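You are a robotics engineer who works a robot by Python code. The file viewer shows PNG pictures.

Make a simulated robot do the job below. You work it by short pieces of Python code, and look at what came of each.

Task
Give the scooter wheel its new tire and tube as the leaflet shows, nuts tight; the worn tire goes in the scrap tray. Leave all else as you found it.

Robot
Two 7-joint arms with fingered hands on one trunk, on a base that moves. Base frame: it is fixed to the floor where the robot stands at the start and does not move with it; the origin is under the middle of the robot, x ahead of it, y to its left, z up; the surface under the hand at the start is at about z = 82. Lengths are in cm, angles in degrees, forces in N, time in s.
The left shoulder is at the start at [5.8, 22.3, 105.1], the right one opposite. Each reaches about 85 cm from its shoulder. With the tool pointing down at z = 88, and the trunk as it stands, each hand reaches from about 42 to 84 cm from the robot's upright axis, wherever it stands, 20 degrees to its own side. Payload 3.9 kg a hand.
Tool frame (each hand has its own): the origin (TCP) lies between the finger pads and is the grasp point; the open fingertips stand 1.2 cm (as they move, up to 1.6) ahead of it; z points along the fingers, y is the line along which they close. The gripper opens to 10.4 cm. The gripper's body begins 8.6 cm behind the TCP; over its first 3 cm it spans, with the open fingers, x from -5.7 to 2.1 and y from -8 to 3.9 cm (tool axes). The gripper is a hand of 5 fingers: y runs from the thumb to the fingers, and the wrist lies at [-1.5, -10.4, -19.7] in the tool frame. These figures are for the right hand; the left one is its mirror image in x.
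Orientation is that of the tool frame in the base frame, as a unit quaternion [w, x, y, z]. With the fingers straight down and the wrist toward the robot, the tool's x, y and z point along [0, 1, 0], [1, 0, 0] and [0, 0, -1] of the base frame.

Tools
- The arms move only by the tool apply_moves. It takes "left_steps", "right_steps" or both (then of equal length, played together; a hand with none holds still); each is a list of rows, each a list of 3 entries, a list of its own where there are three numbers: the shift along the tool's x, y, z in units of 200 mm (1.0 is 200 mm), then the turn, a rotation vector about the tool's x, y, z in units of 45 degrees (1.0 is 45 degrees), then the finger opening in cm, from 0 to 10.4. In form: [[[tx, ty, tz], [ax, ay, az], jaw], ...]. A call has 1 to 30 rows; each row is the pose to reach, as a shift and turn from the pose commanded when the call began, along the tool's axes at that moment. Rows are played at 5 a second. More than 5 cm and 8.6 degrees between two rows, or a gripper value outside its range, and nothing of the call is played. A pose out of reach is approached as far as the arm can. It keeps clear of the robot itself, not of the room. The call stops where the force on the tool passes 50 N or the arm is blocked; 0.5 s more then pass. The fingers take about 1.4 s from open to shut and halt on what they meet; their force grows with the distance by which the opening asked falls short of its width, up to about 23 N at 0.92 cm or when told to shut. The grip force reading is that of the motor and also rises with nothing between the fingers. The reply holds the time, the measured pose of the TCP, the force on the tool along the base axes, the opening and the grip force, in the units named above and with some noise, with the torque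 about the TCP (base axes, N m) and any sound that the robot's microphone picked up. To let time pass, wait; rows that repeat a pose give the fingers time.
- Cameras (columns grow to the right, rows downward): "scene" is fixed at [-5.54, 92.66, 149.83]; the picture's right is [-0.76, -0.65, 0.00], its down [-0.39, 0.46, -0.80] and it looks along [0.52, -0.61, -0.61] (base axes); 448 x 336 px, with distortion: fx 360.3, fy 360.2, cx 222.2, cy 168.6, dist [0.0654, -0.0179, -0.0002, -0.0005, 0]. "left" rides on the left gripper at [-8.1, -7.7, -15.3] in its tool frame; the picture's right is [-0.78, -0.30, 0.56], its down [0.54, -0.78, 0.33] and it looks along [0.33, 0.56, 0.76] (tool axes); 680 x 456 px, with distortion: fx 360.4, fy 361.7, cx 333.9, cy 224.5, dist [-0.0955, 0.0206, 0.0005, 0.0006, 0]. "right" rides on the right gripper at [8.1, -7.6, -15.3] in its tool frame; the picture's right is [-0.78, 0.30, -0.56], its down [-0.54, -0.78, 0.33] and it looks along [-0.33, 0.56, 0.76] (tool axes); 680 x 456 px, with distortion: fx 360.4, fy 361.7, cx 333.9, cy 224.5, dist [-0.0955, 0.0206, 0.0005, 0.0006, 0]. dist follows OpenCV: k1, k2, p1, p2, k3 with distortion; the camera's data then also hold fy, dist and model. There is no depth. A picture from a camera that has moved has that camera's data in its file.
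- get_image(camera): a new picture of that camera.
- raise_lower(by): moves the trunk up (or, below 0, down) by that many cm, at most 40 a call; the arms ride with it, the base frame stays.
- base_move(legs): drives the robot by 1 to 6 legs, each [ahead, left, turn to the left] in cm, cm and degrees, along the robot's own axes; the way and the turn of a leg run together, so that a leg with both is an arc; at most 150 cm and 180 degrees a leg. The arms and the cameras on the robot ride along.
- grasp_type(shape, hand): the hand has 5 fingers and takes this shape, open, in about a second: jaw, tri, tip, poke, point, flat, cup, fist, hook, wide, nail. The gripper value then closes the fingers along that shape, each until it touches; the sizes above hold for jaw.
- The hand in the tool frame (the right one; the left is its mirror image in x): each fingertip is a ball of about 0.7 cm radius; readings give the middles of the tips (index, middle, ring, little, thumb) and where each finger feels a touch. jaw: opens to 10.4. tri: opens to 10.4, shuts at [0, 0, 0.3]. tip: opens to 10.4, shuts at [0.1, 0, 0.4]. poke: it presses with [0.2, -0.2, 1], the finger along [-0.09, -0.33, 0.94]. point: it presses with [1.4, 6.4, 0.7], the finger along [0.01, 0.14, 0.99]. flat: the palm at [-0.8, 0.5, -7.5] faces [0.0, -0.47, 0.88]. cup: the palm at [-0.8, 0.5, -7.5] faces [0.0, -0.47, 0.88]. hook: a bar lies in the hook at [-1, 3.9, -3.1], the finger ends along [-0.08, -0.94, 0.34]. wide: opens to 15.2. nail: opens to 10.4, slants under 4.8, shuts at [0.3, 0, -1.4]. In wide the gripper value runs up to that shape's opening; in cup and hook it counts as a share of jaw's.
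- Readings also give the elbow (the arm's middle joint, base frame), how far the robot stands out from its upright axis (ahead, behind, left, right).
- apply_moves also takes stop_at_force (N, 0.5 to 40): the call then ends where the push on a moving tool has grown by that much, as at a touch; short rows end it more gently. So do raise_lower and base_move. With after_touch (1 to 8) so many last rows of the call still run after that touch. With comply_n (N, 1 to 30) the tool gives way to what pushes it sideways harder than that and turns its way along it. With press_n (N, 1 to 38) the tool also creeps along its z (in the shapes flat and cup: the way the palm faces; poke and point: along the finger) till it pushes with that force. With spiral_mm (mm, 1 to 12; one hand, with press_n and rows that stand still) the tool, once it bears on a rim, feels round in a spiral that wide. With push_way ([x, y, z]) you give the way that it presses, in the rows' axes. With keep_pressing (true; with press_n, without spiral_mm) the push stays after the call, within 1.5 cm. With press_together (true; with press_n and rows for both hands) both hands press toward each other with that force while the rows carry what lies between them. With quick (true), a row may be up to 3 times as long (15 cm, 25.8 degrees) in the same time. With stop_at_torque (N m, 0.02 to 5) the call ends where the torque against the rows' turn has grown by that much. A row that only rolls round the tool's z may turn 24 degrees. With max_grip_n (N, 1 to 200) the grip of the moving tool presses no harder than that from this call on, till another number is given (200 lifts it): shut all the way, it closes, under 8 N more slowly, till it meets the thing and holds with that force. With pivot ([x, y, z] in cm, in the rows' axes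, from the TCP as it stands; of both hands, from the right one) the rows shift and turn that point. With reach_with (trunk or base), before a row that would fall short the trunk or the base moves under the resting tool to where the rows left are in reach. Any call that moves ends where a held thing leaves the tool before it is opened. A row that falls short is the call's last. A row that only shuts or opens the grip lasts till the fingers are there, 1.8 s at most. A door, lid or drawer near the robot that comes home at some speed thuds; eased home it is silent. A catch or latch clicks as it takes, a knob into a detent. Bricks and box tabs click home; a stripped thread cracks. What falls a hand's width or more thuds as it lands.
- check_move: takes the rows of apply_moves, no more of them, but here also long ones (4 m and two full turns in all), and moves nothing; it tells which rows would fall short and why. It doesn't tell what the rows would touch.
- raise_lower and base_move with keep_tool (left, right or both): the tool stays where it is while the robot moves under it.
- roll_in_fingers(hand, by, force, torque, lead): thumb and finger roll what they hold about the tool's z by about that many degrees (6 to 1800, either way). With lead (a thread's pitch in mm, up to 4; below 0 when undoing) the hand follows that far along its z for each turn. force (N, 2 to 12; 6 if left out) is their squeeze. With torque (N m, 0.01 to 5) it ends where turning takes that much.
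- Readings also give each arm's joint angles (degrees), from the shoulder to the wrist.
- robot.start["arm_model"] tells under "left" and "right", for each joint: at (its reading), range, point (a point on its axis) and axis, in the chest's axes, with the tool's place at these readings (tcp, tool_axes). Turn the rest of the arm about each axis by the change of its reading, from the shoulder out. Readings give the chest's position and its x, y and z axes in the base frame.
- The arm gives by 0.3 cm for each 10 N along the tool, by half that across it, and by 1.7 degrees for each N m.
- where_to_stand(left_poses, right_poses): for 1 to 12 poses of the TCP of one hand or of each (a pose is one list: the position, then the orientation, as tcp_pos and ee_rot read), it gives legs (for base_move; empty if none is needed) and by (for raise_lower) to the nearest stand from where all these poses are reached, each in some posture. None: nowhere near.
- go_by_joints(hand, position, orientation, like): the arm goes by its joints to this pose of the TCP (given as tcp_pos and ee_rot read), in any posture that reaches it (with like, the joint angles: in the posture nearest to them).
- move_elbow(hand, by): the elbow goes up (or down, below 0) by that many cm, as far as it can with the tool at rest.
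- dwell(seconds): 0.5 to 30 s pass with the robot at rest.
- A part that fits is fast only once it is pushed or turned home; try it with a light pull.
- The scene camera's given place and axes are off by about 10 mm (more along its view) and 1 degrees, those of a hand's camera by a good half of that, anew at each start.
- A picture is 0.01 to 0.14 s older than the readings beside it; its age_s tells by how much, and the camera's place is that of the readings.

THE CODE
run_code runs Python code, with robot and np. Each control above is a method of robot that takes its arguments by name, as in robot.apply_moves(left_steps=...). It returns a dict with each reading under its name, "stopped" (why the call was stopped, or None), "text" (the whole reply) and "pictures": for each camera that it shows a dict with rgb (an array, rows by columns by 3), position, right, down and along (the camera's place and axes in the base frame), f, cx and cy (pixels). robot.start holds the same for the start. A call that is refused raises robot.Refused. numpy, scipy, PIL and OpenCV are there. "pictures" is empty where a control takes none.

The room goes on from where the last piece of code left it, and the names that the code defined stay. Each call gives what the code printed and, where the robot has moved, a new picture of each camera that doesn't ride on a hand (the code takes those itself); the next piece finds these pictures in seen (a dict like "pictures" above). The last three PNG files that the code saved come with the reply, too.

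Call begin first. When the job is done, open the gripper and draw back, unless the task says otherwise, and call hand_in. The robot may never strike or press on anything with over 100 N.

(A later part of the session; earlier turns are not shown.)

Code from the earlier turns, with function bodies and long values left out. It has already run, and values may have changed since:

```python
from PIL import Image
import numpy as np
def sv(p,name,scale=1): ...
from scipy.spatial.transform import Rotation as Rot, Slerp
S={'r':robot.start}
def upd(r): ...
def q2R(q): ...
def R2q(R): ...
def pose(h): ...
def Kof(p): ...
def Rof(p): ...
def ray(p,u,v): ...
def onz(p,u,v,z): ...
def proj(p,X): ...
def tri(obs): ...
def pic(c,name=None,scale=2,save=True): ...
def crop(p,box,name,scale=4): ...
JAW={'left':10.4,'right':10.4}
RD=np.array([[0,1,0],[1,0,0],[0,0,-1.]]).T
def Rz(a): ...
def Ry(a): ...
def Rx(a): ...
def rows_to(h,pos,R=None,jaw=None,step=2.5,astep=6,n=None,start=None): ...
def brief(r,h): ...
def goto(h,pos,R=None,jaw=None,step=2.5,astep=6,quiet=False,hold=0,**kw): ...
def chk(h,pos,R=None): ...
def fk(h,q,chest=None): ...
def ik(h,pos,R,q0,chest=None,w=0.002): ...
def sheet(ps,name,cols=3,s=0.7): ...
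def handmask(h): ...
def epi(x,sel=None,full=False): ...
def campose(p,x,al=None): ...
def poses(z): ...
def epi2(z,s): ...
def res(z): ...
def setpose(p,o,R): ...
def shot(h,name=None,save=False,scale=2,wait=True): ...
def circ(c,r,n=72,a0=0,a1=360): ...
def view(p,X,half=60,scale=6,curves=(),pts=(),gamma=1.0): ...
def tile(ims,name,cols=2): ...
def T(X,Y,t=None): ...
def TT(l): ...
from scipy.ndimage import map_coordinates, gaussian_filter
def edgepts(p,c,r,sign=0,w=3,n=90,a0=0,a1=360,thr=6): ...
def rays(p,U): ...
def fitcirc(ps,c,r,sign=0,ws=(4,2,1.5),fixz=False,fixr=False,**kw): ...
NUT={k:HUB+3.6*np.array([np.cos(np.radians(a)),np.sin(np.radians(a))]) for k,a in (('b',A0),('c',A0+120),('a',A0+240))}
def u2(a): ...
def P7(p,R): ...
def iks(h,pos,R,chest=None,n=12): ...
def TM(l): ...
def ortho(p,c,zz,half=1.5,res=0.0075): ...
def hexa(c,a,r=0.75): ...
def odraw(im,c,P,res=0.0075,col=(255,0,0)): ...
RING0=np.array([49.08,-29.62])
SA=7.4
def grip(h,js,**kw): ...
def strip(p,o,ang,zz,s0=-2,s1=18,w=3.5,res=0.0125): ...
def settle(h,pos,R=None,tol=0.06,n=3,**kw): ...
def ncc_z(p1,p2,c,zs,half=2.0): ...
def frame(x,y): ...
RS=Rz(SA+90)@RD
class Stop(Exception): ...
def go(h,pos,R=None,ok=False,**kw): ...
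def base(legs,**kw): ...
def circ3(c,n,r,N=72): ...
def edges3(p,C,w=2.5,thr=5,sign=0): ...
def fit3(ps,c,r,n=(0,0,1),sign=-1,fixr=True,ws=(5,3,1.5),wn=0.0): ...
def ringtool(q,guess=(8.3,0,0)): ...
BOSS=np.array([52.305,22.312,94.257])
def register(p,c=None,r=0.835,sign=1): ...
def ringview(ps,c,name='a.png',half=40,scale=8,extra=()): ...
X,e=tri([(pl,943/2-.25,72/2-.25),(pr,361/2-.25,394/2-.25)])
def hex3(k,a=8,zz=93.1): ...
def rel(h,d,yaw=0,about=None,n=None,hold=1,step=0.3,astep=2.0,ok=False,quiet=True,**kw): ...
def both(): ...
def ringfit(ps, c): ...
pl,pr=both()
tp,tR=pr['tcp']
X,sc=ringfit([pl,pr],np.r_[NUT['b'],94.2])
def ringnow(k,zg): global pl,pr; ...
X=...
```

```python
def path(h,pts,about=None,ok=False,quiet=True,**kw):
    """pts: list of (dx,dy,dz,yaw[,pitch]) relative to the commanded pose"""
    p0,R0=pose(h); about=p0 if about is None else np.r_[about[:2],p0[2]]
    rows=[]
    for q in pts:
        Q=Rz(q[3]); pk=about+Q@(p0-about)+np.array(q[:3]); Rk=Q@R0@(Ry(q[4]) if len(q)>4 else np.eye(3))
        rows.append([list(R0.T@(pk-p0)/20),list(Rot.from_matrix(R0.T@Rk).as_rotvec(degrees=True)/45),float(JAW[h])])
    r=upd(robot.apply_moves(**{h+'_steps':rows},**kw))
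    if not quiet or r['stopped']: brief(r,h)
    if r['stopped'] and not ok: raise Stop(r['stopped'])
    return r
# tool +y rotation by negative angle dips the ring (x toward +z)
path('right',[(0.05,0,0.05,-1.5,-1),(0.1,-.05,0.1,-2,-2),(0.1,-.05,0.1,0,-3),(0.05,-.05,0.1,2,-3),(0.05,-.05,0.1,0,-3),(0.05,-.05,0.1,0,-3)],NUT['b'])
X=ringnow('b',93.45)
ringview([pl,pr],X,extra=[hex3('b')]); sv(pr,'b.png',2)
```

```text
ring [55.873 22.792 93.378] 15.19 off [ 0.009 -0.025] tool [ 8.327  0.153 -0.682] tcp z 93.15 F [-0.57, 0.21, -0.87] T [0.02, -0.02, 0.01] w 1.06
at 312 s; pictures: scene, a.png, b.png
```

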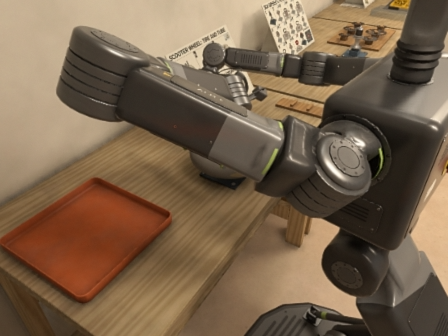

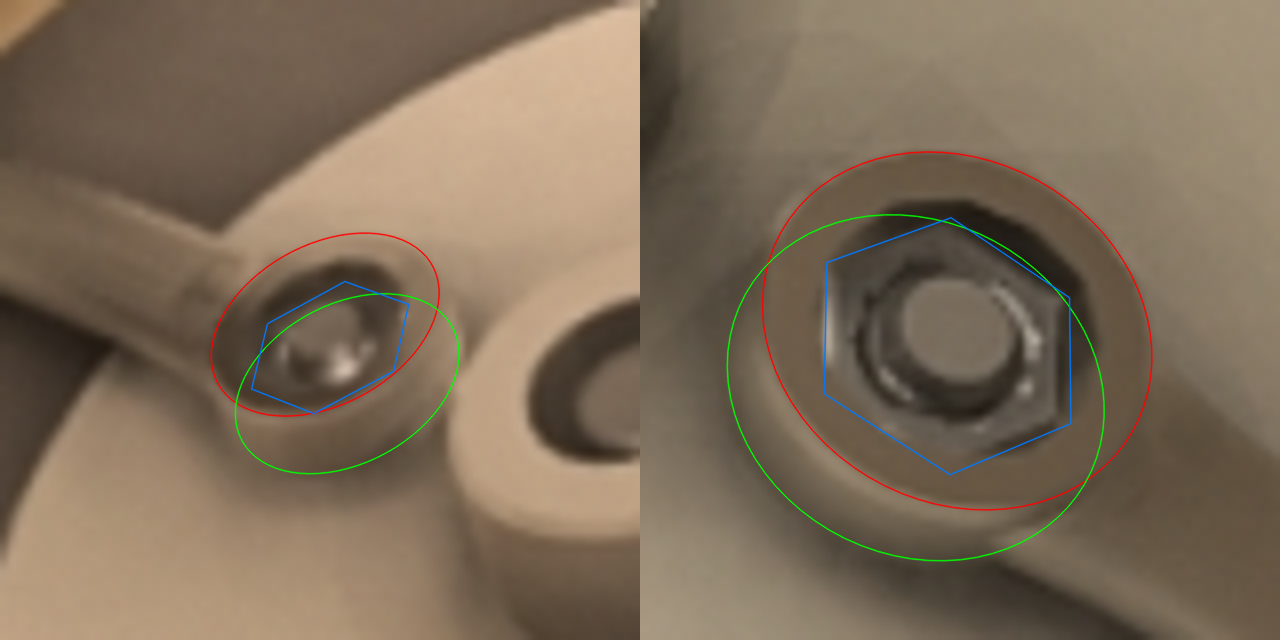

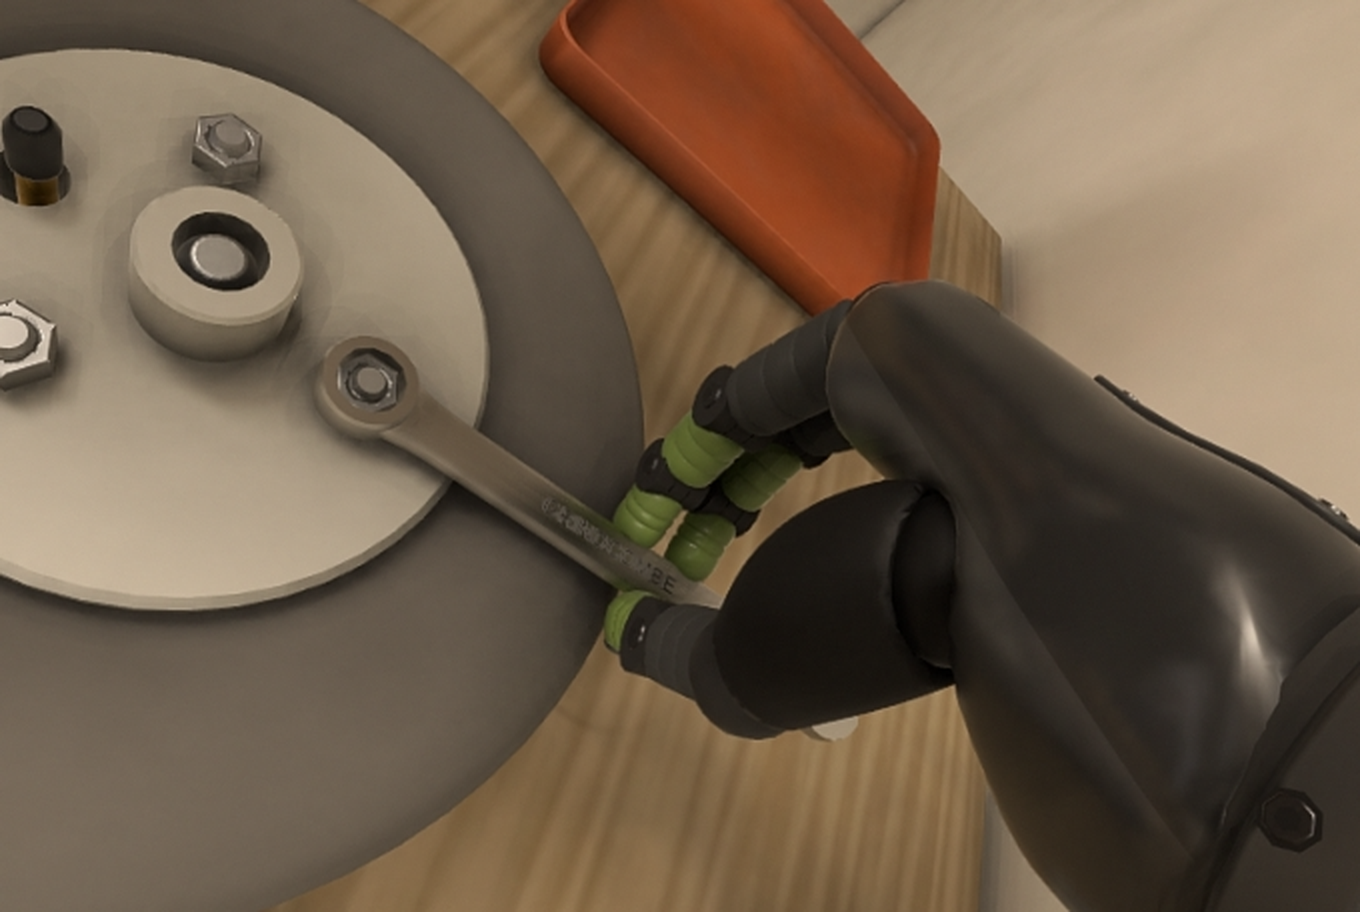

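```python
def tq(k,h='right'):
    r=S['r']; F=np.array(r[h+'_wrist_force']); Tq=np.array(r[h+'_wrist_torque']); p,R=pose(h); d=(p[:2]-NUT[k])/100
    yaw=np.degrees(np.arctan2(R[1,1],R[0,1]))
    t=Tq[2]+d[0]*F[1]-d[1]*F[0]
    print('yaw %.1f tq %.2f'%(yaw,t),'F',F,'T',Tq,'w',r[h+'_gripper_width'],'gf',r[h+'_gripper_force'],'tips',[r[h+'_fingertips'][i] for i in (0,1,4)], [l for l in r['text'].split('\n') if 'sound' in l or 'heard' in l])
    return t
for i in range(6):
    rel('right',[0,0,0],yaw=2.5,about=NUT['b'],n=1,hold=0); t=tq('b')
    if abs(t)>0.9: break
pl,pr=both(); sv(pr,'b.png',2)
```

```text
yaw 100.3 tq 0.01 F [ 0.  -0.1 -0.4] T [0.   0.04 0.02] w 1.06 gf 9.1 tips [[0.89, 1.2, 0.29], [-0.92, 1.13, 0.32], [-0.01, -1.16, 0.25]] []
yaw 103.0 tq -0.01 F [-0.8 -0.4 -0.8] T [-0.05  0.    0.01] w 1.06 gf 8.8 tips [[0.89, 1.2, 0.29], [-0.92, 1.13, 0.32], [-0.01, -1.16, 0.25]] []
yaw 105.5 tq 0.02 F [-1.  -0.1 -0.2] T [0.02 0.02 0.01] w 1.06 gf 9.4 tips [[0.89, 1.2, 0.29], [-0.92, 1.13, 0.32], [-0.01, -1.16, 0.25]] []
yaw 107.7 tq 0.04 F [-2.4 -0.7 -0.7] T [0.   0.04 0.04] w 1.06 gf 8.8 tips [[0.89, 1.2, 0.29], [-0.92, 1.13, 0.32], [-0.01, -1.16, 0.25]] []
yaw 110.5 tq -0.05 F [-1.1 -0.9 -1. ] T [-0.04  0.02 -0.01] w 1.06 gf 9.4 tips [[0.89, 1.2, 0.29], [-0.92, 1.13, 0.32], [-0.01, -1.16, 0.25]] []
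yaw 112.9 tq -0.03 F [-0.3 -0.4 -1.2] T [-0.01  0.01 -0.01] w 1.06 gf 9.7 tips [[0.89, 1.2, 0.29], [-0.92, 1.13, 0.32], [-0.01, -1.16, 0.25]] []
at 317 s; pictures: scene, b.png
```

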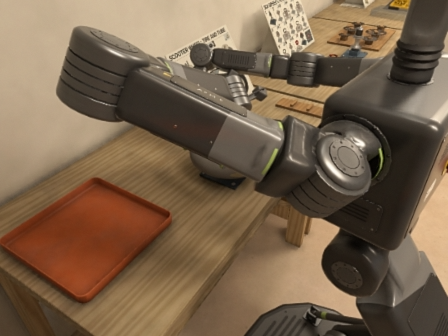

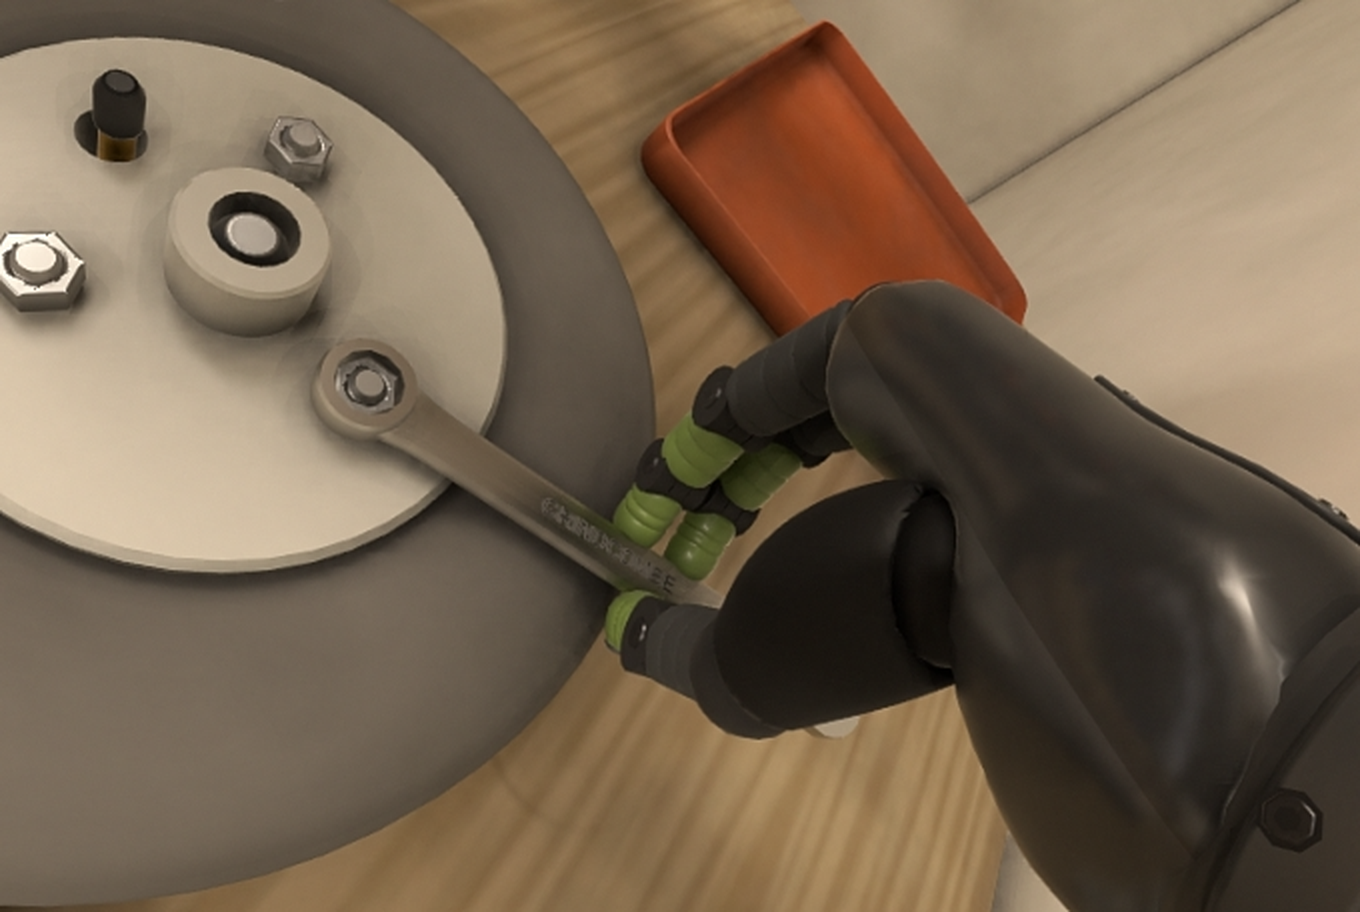

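```python
def nutview(ps,k,zz=93.1,a=8):
    ims=[odraw(ortho(q,NUT[k],zz,1.5,0.005),NUT[k],hexa(NUT[k],a,0.76),0.005) for q in ps]
    return np.hstack(ims)
Image.fromarray(nutview([pl,pr],'b')).save('a.png')
```

```text
at 317 s; pictures: a.png
```

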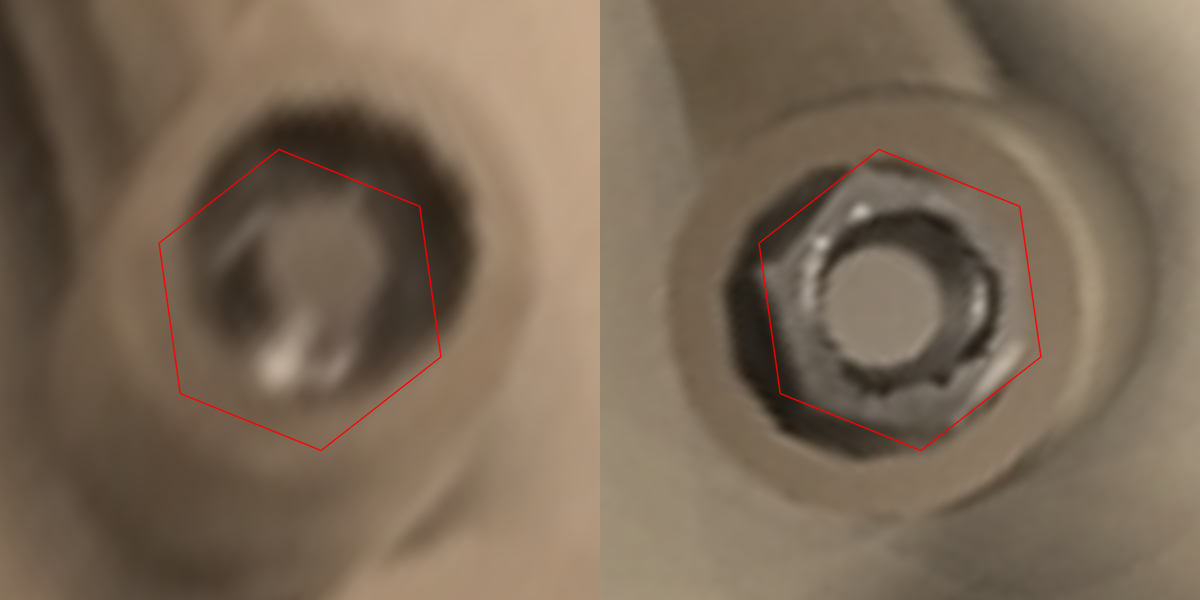

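```python
for i in range(16):
    rel('right',[0,0,0],yaw=-2.5,about=NUT['b'],n=1,hold=0); t=tq('b')
    if abs(t)>0.5: break
pl,pr=both(); sv(pr,'b.png',2); Image.fromarray(nutview([pl,pr],'b')).save('a.png')
```

```text
yaw 110.4 tq 0.04 F [-1.5  0.2 -0.3] T [ 0.04  0.05 -0.02] w 0.92 gf 8.9 tips [[0.88, 1.22, 0.4], [-0.81, 1.22, 0.41], [-0.01, -1.16, 0.25]] []
yaw 107.9 tq 0.04 F [-0.7  0.3 -0.9] T [-0.03  0.01  0.  ] w 0.92 gf 8.7 tips [[0.88, 1.22, 0.4], [-0.81, 1.22, 0.41], [-0.01, -1.16, 0.25]] []
yaw 105.5 tq -0.04 F [-0.7 -0.3  0.3] T [ 0.   -0.01 -0.03] w 0.92 gf 8.9 tips [[0.88, 1.22, 0.4], [-0.81, 1.22, 0.41], [-0.01, -1.16, 0.25]] []
yaw 103.0 tq -0.03 F [-0.8 -0.2 -0.7] T [ 0.01  0.04 -0.03] w 0.91 gf 8.9 tips [[0.88, 1.22, 0.4], [-0.81, 1.22, 0.41], [-0.01, -1.16, 0.25]] []
yaw 100.3 tq 0.07 F [0.1 1.4 0.5] T [ 0.01  0.05 -0.04] w 0.91 gf 8.9 tips [[0.88, 1.22, 0.4], [-0.81, 1.22, 0.41], [-0.01, -1.16, 0.25]] []
yaw 97.9 tq 0.08 F [0.3 1.5 1.1] T [ 0.05  0.04 -0.04] w 0.91 gf 9.1 tips [[0.88, 1.22, 0.4], [-0.81, 1.22, 0.41], [-0.01, -1.16, 0.25]] []
yaw 95.4 tq 0.01 F [-0.1  0.2  0.1] T [ 0.01  0.06 -0.01] w 0.91 gf 8.7 tips [[0.88, 1.22, 0.4], [-0.81, 1.22, 0.41], [-0.01, -1.16, 0.25]] []
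yaw 92.9 tq 0.07 F [0.6 1.1 0.2] T [ 0.    0.02 -0.02] w 0.91 gf 9.2 tips [[0.88, 1.22, 0.4], [-0.81, 1.22, 0.41], [-0.01, -1.16, 0.25]] []
yaw 90.4 tq 0.16 F [0.2 1.8 1.3] T [0.   0.02 0.01] w 0.91 gf 9.0 tips [[0.88, 1.22, 0.4], [-0.81, 1.22, 0.41], [-0.01, -1.16, 0.25]] []
yaw 87.8 tq 0.09 F [0.5 1.2 0.8] T [ 0.05  0.02 -0.01] w 0.91 gf 8.6 tips [[0.88, 1.22, 0.4], [-0.81, 1.22, 0.41], [-0.01, -1.16, 0.25]] []
yaw 85.5 tq 0.05 F [0.8 0.8 0.2] T [ 0.01  0.04 -0.02] w 0.91 gf 9.9 tips [[0.88, 1.22, 0.4], [-0.81, 1.22, 0.41], [-0.01, -1.16, 0.25]] []
yaw 82.7 tq 0.09 F [-1.4  1.   0.4] T [0.04 0.03 0.02] w 0.92 gf 9.4 tips [[0.88, 1.22, 0.4], [-0.81, 1.22, 0.41], [-0.01, -1.16, 0.25]] []
yaw 80.4 tq -0.01 F [-1.2  0.1  0.1] T [ 0.01 -0.02  0.  ] w 0.93 gf 9.2 tips [[0.83, 1.18, 0.45], [-0.81, 1.22, 0.41], [-0.01, -1.16, 0.25]] []
yaw 77.8 tq 0.05 F [-0.3  0.7 -0.3] T [0.02 0.   0.  ] w 0.94 gf 9.6 tips [[0.89, 1.11, 0.46], [-0.95, 1.16, 0.36], [0.13, -1.0, 0.25]] []
yaw 75.5 tq 0.03 F [-0.5  0.7 -0.1] T [ 0.04  0.01 -0.01] w 0.88 gf 8.7 tips [[0.89, 1.11, 0.46], [-0.87, 1.15, 0.42], [0.14, -0.98, 0.32]] []
yaw 73.0 tq 0.06 F [ 0.2  0.6 -0.3] T [ 0.04 -0.03  0.01] w 0.88 gf 9.3 tips [[0.89, 1.11, 0.46], [-0.87, 1.15, 0.42], [0.14, -0.98, 0.32]] []
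at 327 s; pictures: scene, b.png, a.png
```

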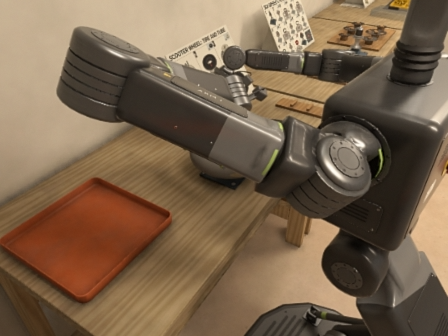

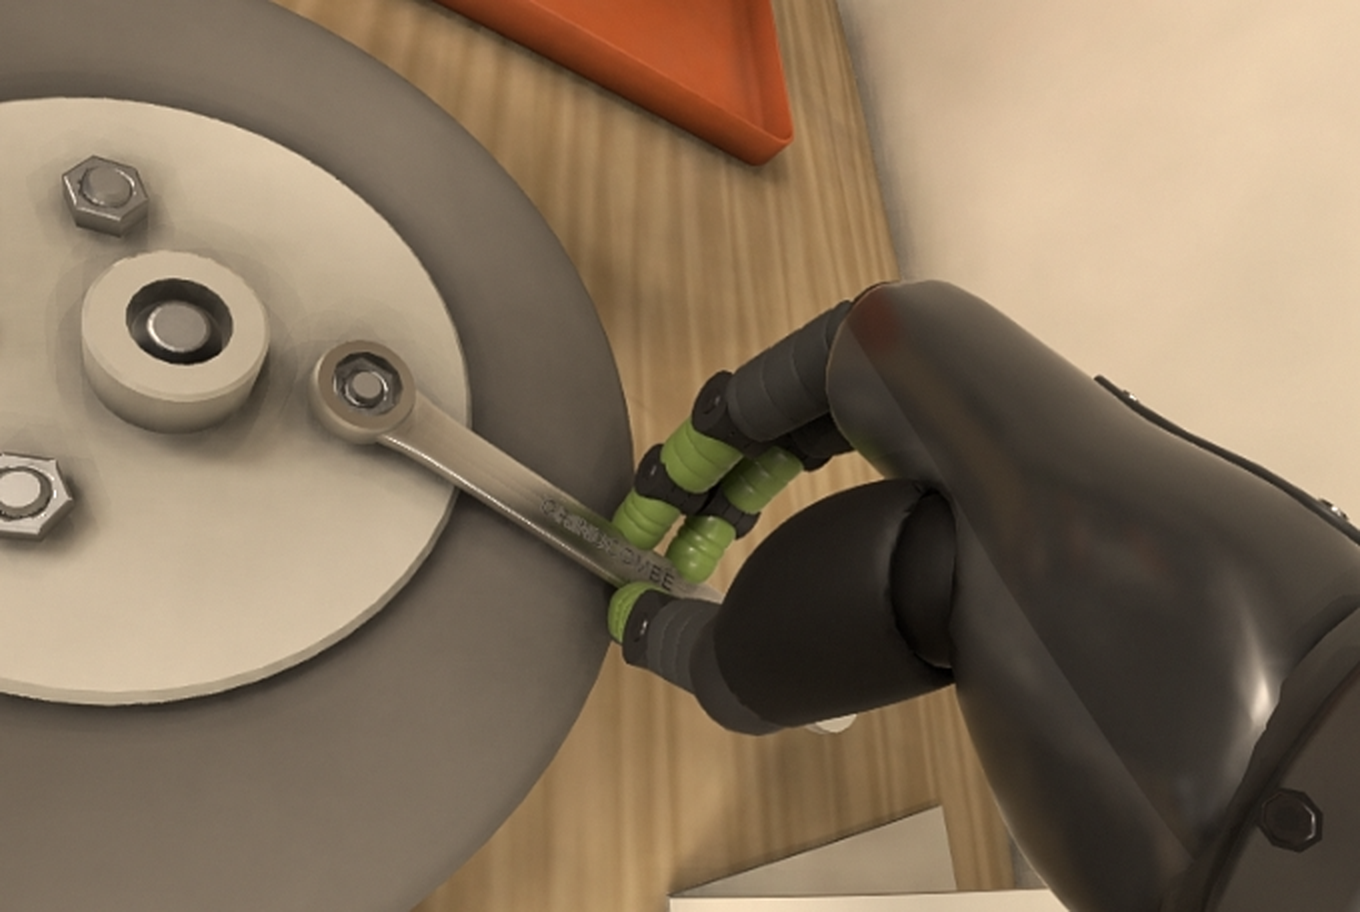

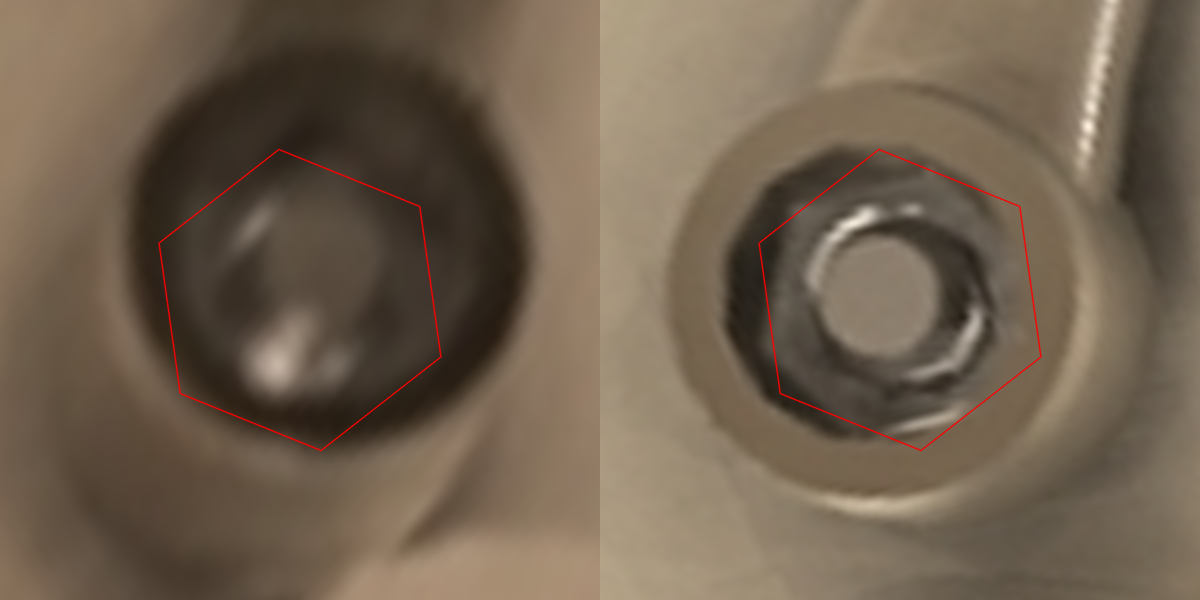

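```python
r=rel('right',[0,0,0],yaw=38,about=NUT['b'],astep=2.5,stop_at_force=8); tq('b')
r=rel('right',[0,0,0],yaw=-4,about=NUT['b'],astep=2); tq('b')
path('right',[(0,0,0.1,0,1),(0,0,0.25,0,2),(0,0,0.45,0,3),(0,0,0.7,0,3),(0,0,1.0,0,3),(0,0,1.4,0,3),(0,0,1.8,0,3),(0,0,1.8,0,3)],NUT['b'],stop_at_force=4)
X=ringnow('b',95.2); sv(pr,'b.png',2)
```

```text
yaw 110.9 tq 0.04 F [-2.2 -1.2 -0.4] T [-0.03 -0.01  0.07] w 0.75 gf 9.1 tips [[0.64, 0.95, 0.43], [-0.87, 1.15, 0.42], [0.06, -1.05, 0.26]] []
yaw 107.0 tq -0.07 F [-0.7 -1.  -1.3] T [-0.03 -0.01 -0.01] w 0.74 gf 9.0 tips [[0.77, 1.11, 0.34], [-0.87, 1.15, 0.42], [-0.02, -1.07, 0.35]] []
ring [55.906 22.83  95.737] 16.08 off [0.042 0.013] tool [ 8.19   0.041 -0.755] tcp z 95.0 F [0.03, -0.01, -0.7] T [-0.03, -0.02, -0.02] w 0.74
at 335 s; pictures: scene, b.png
```

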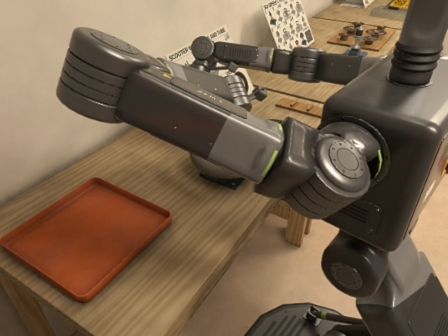

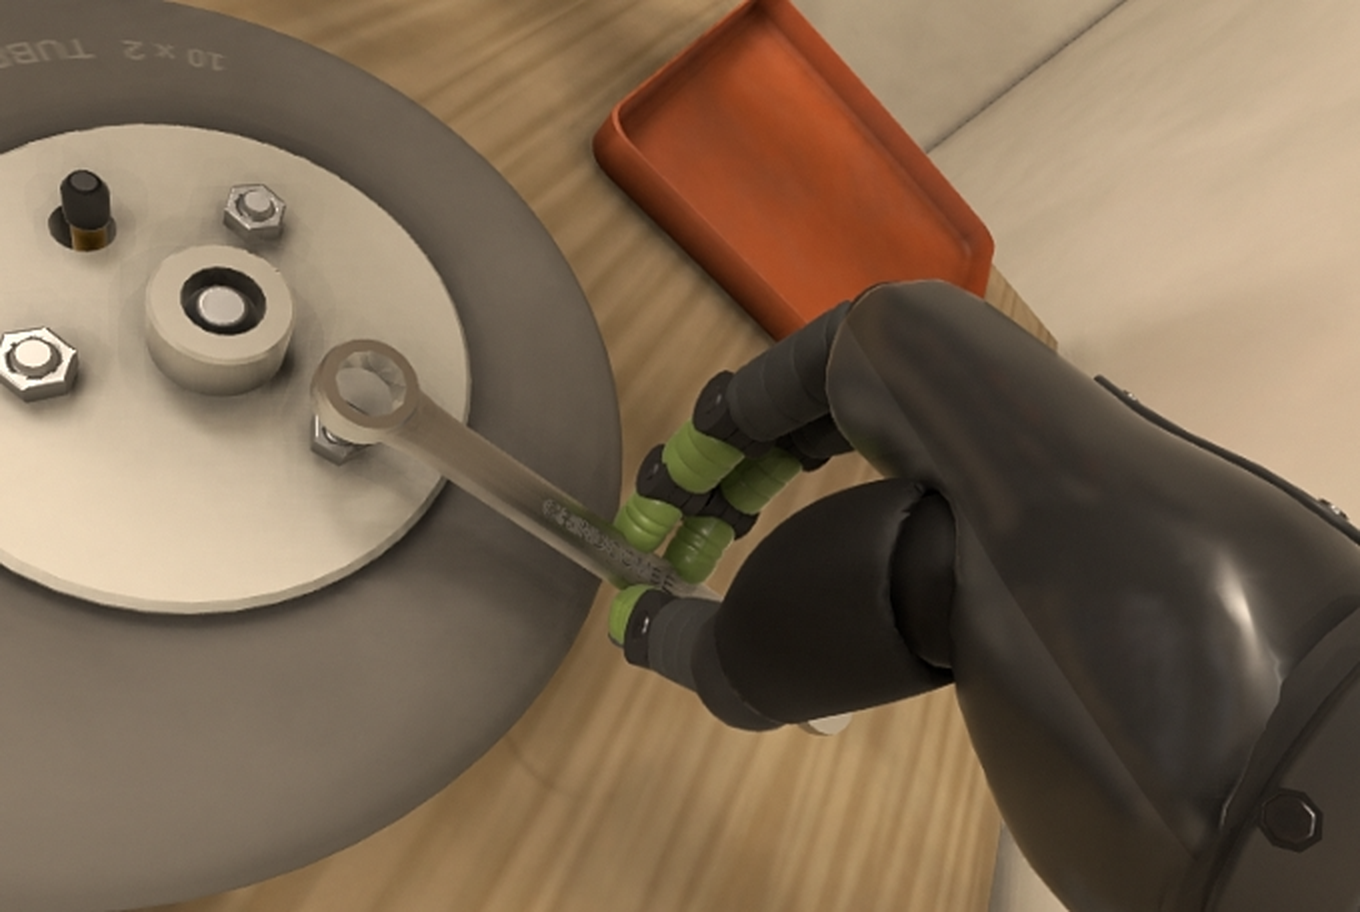

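```python
r=go('right',[60,15,98],RS,step=1.5,quiet=True)
r=go('left',[46,52,110],RD,quiet=True)
r=go('right',[57.2,-3.5,97],RS,step=1.5,hold=1)
assert r['right_gripper_width']>0.5
base([[0,-25,0]])
assert S['r']['right_gripper_width']>0.5
GS=np.r_[RING0+8.25*u2(SA),84.7]
r=go('right',GS+[0,0,2],RS,step=1.5,hold=1); 
q=shot('right','a'); print(ringtool(q,(8.2,0,-0.3)))
```

```text
right t 341.6 pos [57.06, -3.64, 96.73] q [0.001, -0.061, 0.998, -0.001] F [0.0, 0.6, -0.5] T [-0.01, -0.01, -0.03] w 0.87 gf 9.2 stop None
   >> right_touch: [[0.83, 0.73, 0.29], [-0.77, 0.68, 0.34], -, -, [0.18, -0.62, 0.3]]
   >> right joints allow a turn about the tool's z of: [240.0, -90.0]
base [7.98, 5.29, 0.3] None
right t 345.9 pos [57.36, -28.44, 86.67] q [-0.001, -0.066, 0.998, 0.0] F [0.5, 0.5, -2.0] T [-0.03, -0.03, 0.01] w 0.87 gf 8.6 stop None
   >> right_touch: [[0.81, 0.66, 0.27], [-0.85, 0.65, 0.27], -, -, [0.12, -0.6, 0.3]]
   >> right joints allow a turn about the tool's z of: [240.0, -90.0]
(array([ 8.332,  0.339, -0.459]), array([-0.033,  0.027, -0.999]), 64, np.float64(0.0044))
at 346 s; pictures: scene, a.png
```

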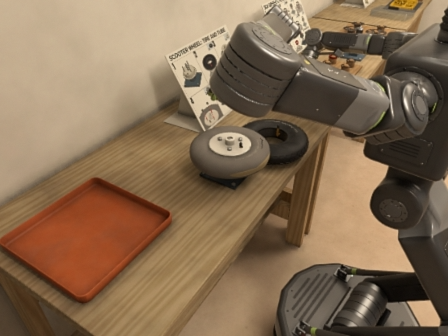

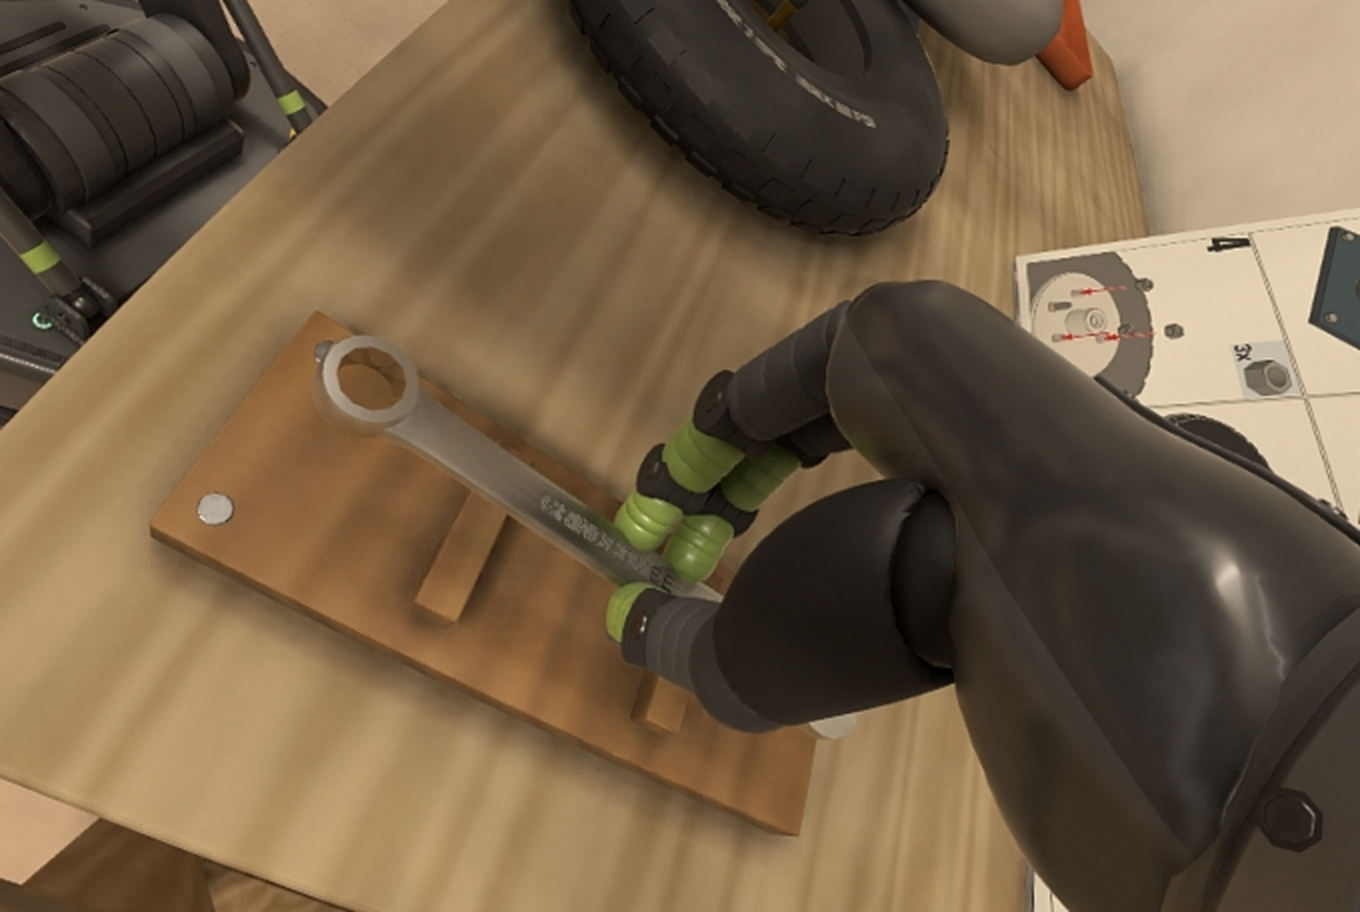

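```python
r=go('right',GS+[0,-0.2,-0.1],RS,step=0.2,stop_at_force=2,ok=True,hold=1)
r=grip('right',[1.0,1.4,1.8,2.3,2.8,2.8])
r=go('right',pose('right')[0]+[0,0,5],RS,step=1,hold=1)
q=shot('right','a')
```

```text
right t 349.6 pos [57.34, -28.78, 84.8] q [-0.001, -0.061, 0.998, 0.0] F [-0.6, -0.2, 0.6] T [0.0, -0.03, -0.01] w 0.93 gf 8.8 stop stopped in row 12 (right hand): the force on the tool changed by as much as was asked; the commanded pose now lies on the row's line, as far along as the tool got
   >> right_touch: [[0.83, 0.76, 0.32], [-0.8, 0.72, 0.25], -, -, [0.06, -0.59, 0.33]]
   >> right joints allow a turn about the tool's z of: [240.0, -90.0]
   >> stopped in row 12 (right hand): the force on the tool changed by as much as was asked; the commanded pose now lies on the row's line, as far along as the tool got
right t 351.8 pos [57.3, -28.86, 84.73] q [-0.001, -0.061, 0.998, 0.0] F [-1.1, -0.7, 0.5] T [-0.01, -0.04, 0.01] w 2.87 gf 0.1 stop None
   >> left_mean force: [0.04, -0.09, 0.04]
   >> right_mean force: [0.02, -0.09, 0.06]
   >> right joints allow a turn about the tool's z of: [240.0, -90.0]
   tips [[0.89, 2.07, 0.33], [-0.91, 2.1, 0.27], [-2.49, -0.71, -5.62], [-3.56, -0.99, -6.22], [0.03, -2.15, 0.3]]
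right t 353.4 pos [57.32, -28.76, 89.71] q [-0.002, -0.066, 0.998, -0.001] F [-0.4, 0.6, -0.4] T [-0.02, -0.03, 0.0] w 2.87 gf 0.1 stop None
   >> right joints allow a turn about the tool's z of: [240.0, -90.0]
at 354 s; pictures: scene, a.png
```

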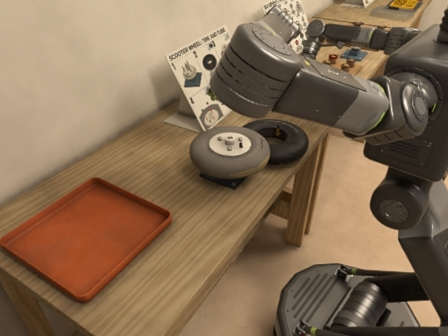

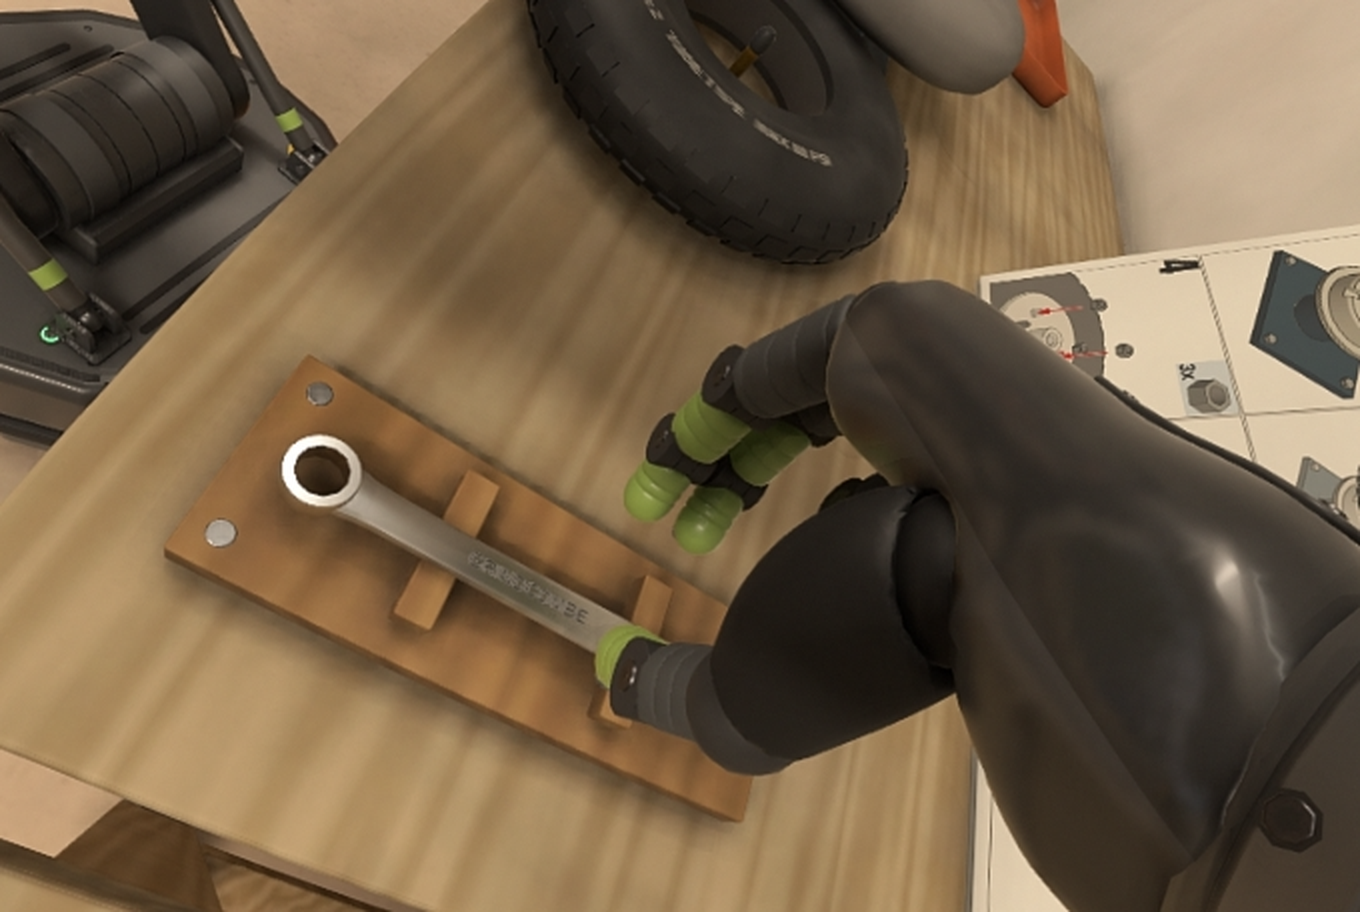

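```python
r=go('right',[52,-15,106],Rz(60)@RD,quiet=True)
r=go('left',[45,40,114],Rz(-20)@RD,quiet=True)
r=upd(robot.go_by_joints(hand='left',position=[45,40,114],orientation=R2q(Rz(-30)@RD),like=[70,50,-55,100,65,-75,10])); brief(r,'left'); print(r['left_joint angles'],r['left_elbow'])
assert not r['stopped'] and pose('right')[0][2]>104
base([[0,20,0]])
r=upd(robot.grasp_type(shape='nail',hand='right')); JAW['right']=10.4
r=go('right',np.r_[NUT['b'],100],Rz(98)@RD,jaw=2.4,hold=1); print(r['right_joint angles'],r['right_fingertips'])
r=go('left',[45,38,103],Rz(-25)@RD,hold=1); print(r['left_joint angles'])
pl,pr=both(); sv(pl,'a.png',2); sv(pr,'b.png',2)
```

```text
left t 362.1 pos [44.97, 40.11, 114.12] q [0.001, 0.866, 0.5, 0.0] F [0.5, -0.1, 0.2] T [0.01, 0.05, -0.04] w 10.38 gf 0.1 stop None
[-67.4, 93.5, 100.2, 117.2, 103.8, -79.7, 4.2] [13.77, 60.58, 119.7]
base [8.07, 25.25, 0.2] None
right t 368.1 pos [55.89, 22.78, 100.07] q [0.0, -0.069, 0.998, -0.001] F [-0.2, -0.8, 0.3] T [0.01, -0.02, 0.01] w 2.47 gf 0.1 stop None
   >> right joints allow a turn about the tool's z of: [210.0, -120.0]
[80.5, 26.8, -69.4, 84.0, 103.3, -76.8, -43.9] [[0.2, 1.89, -1.34], [-0.88, -0.36, -4.7], [-2.47, -0.74, -5.57], [-3.53, -0.91, -6.1], [0.23, -2.02, -1.46]]
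left t 371.5 pos [44.98, 38.05, 103.01] q [-0.002, 0.845, 0.535, 0.0] F [0.2, -0.3, -0.2] T [0.0, -0.03, -0.01] w 10.38 gf 0.1 stop None
   >> left joints allow a turn about the tool's z of: [130.0, -50.0]
[-50.1, 129.8, 58.6, 137.4, 69.9, -54.6, 69.4]
at 372 s; pictures: scene, a.png, b.png
```

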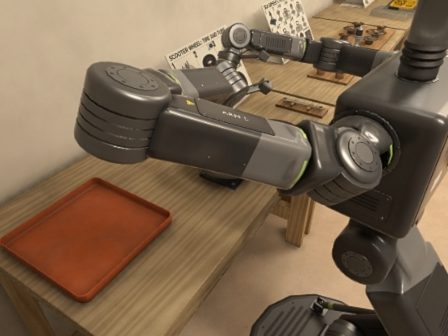

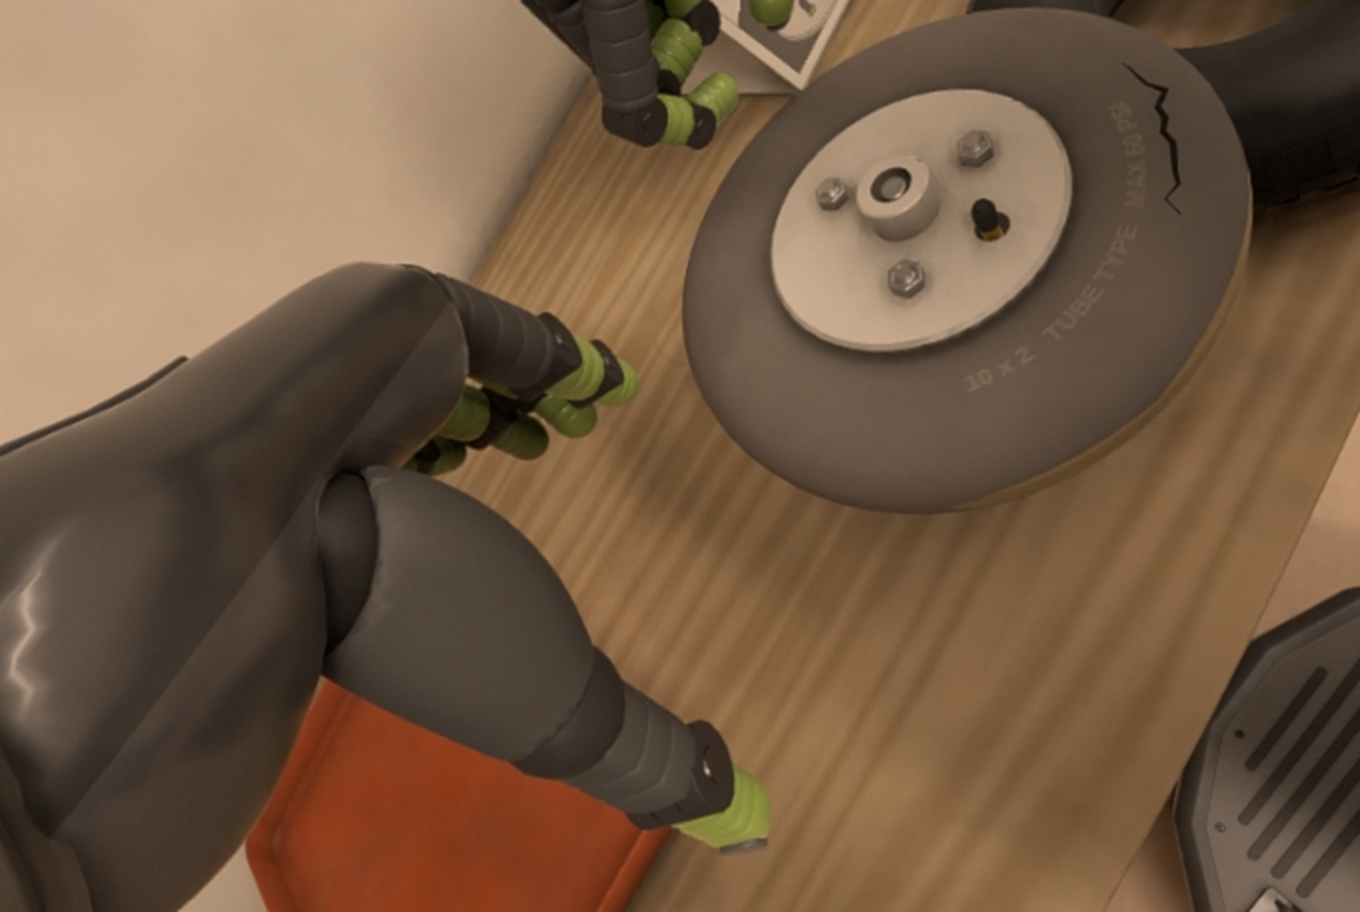

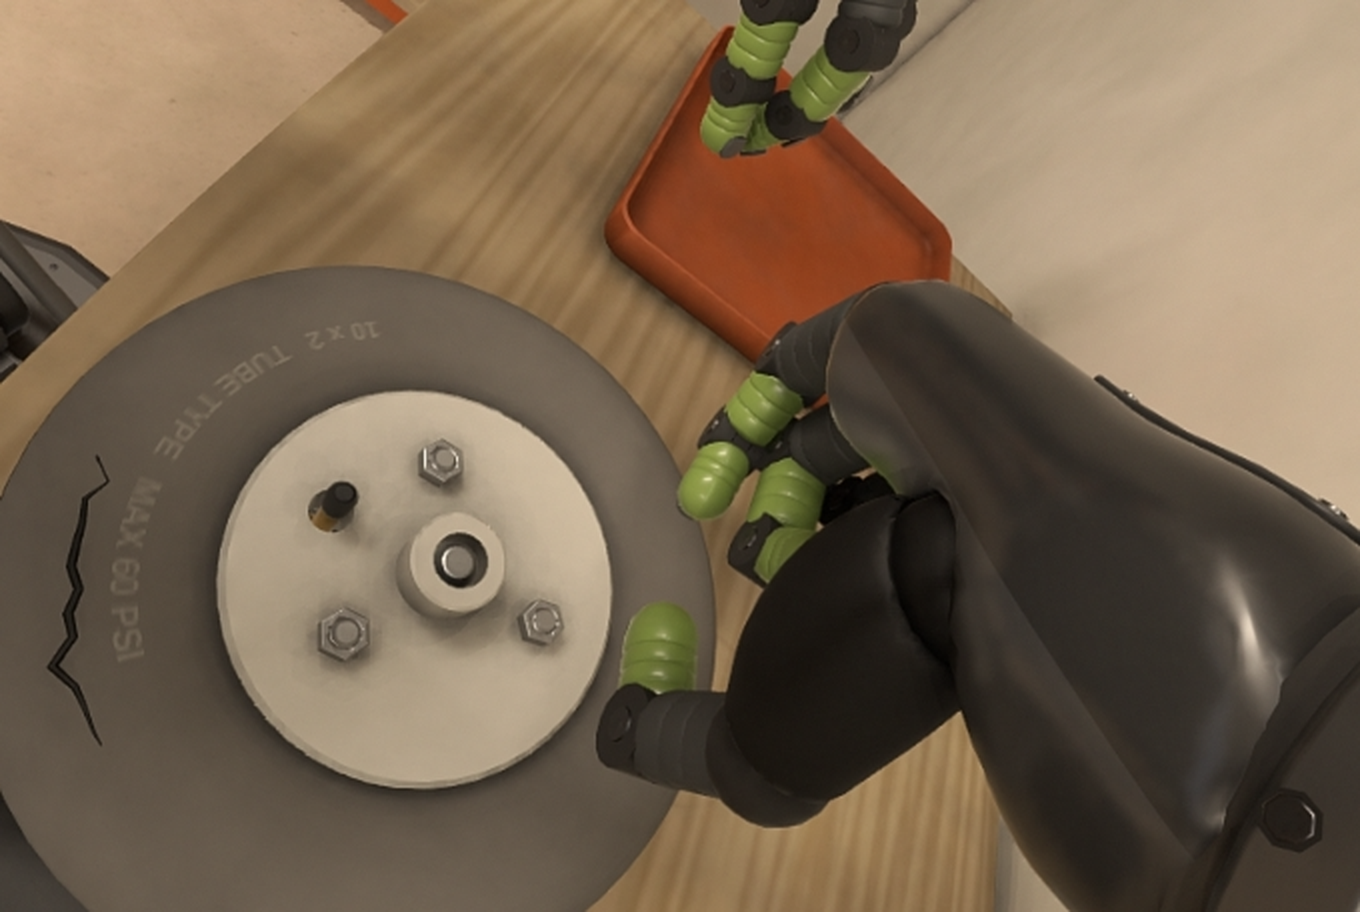

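```python
PIN=np.array([0.25,-0.05,0])
def overnut(xy,th,zz,h='right'):
    R=Rz(th)@RD; return np.r_[xy,zz]-R@(PIN*([1,1,1] if h=='right' else [-1,1,1])),R
P,R=overnut(NUT['b'],98,93.0)
r=go('right',P,R,step=1.5,hold=1,quiet=True); settle('right',P,R)
r=go('right',P-[0,0,1.8],R,step=0.15,stop_at_force=2,ok=True); print(r['right_fingertips'])
pl,pr=both(); brief(S['r'],'right')
tile([view(q,np.r_[NUT['b'],93],half=70,scale=5) for q in (pl,pr)],'a.png')
```

```text
right t 378.2 pos [56.04, 22.88, 91.71] q [0.001, -0.069, 0.998, 0.002] F [-0.5, -0.2, 1.9] T [0.02, 0.01, -0.01] w 2.42 gf 0.0 stop stopped in row 12 (right hand): the force on the tool changed by as much as was asked; the commanded pose now lies on the row's line, as far along as the tool got
   >> right_touch: [[0.63, 1.55, -0.7], -, -, -, -]
   >> right joints allow a turn about the tool's z of: [210.0, -120.0]
   >> stopped in row 12 (right hand): the force on the tool changed by as much as was asked; the commanded pose now lies on the row's line, as far along as the tool got
[[0.2, 1.89, -1.34], [-0.88, -0.36, -4.7], [-2.47, -0.74, -5.57], [-3.53, -0.91, -6.1], [0.23, -2.02, -1.46]]
right t 378.8 pos [56.04, 22.88, 91.71] q [0.001, -0.069, 0.998, 0.002] F [-0.3, 0.3, 1.0] T [0.03, -0.02, 0.01] w 2.42 gf 0.0 stop None
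   >> left_mean force: [0.17, 0.19, -0.16]
   >> right_mean force: [-0.24, 0.83, 1.92]
   >> right_touch: [[0.53, 1.47, -0.77], -, -, -, -]
at 379 s; pictures: scene, a.png
```

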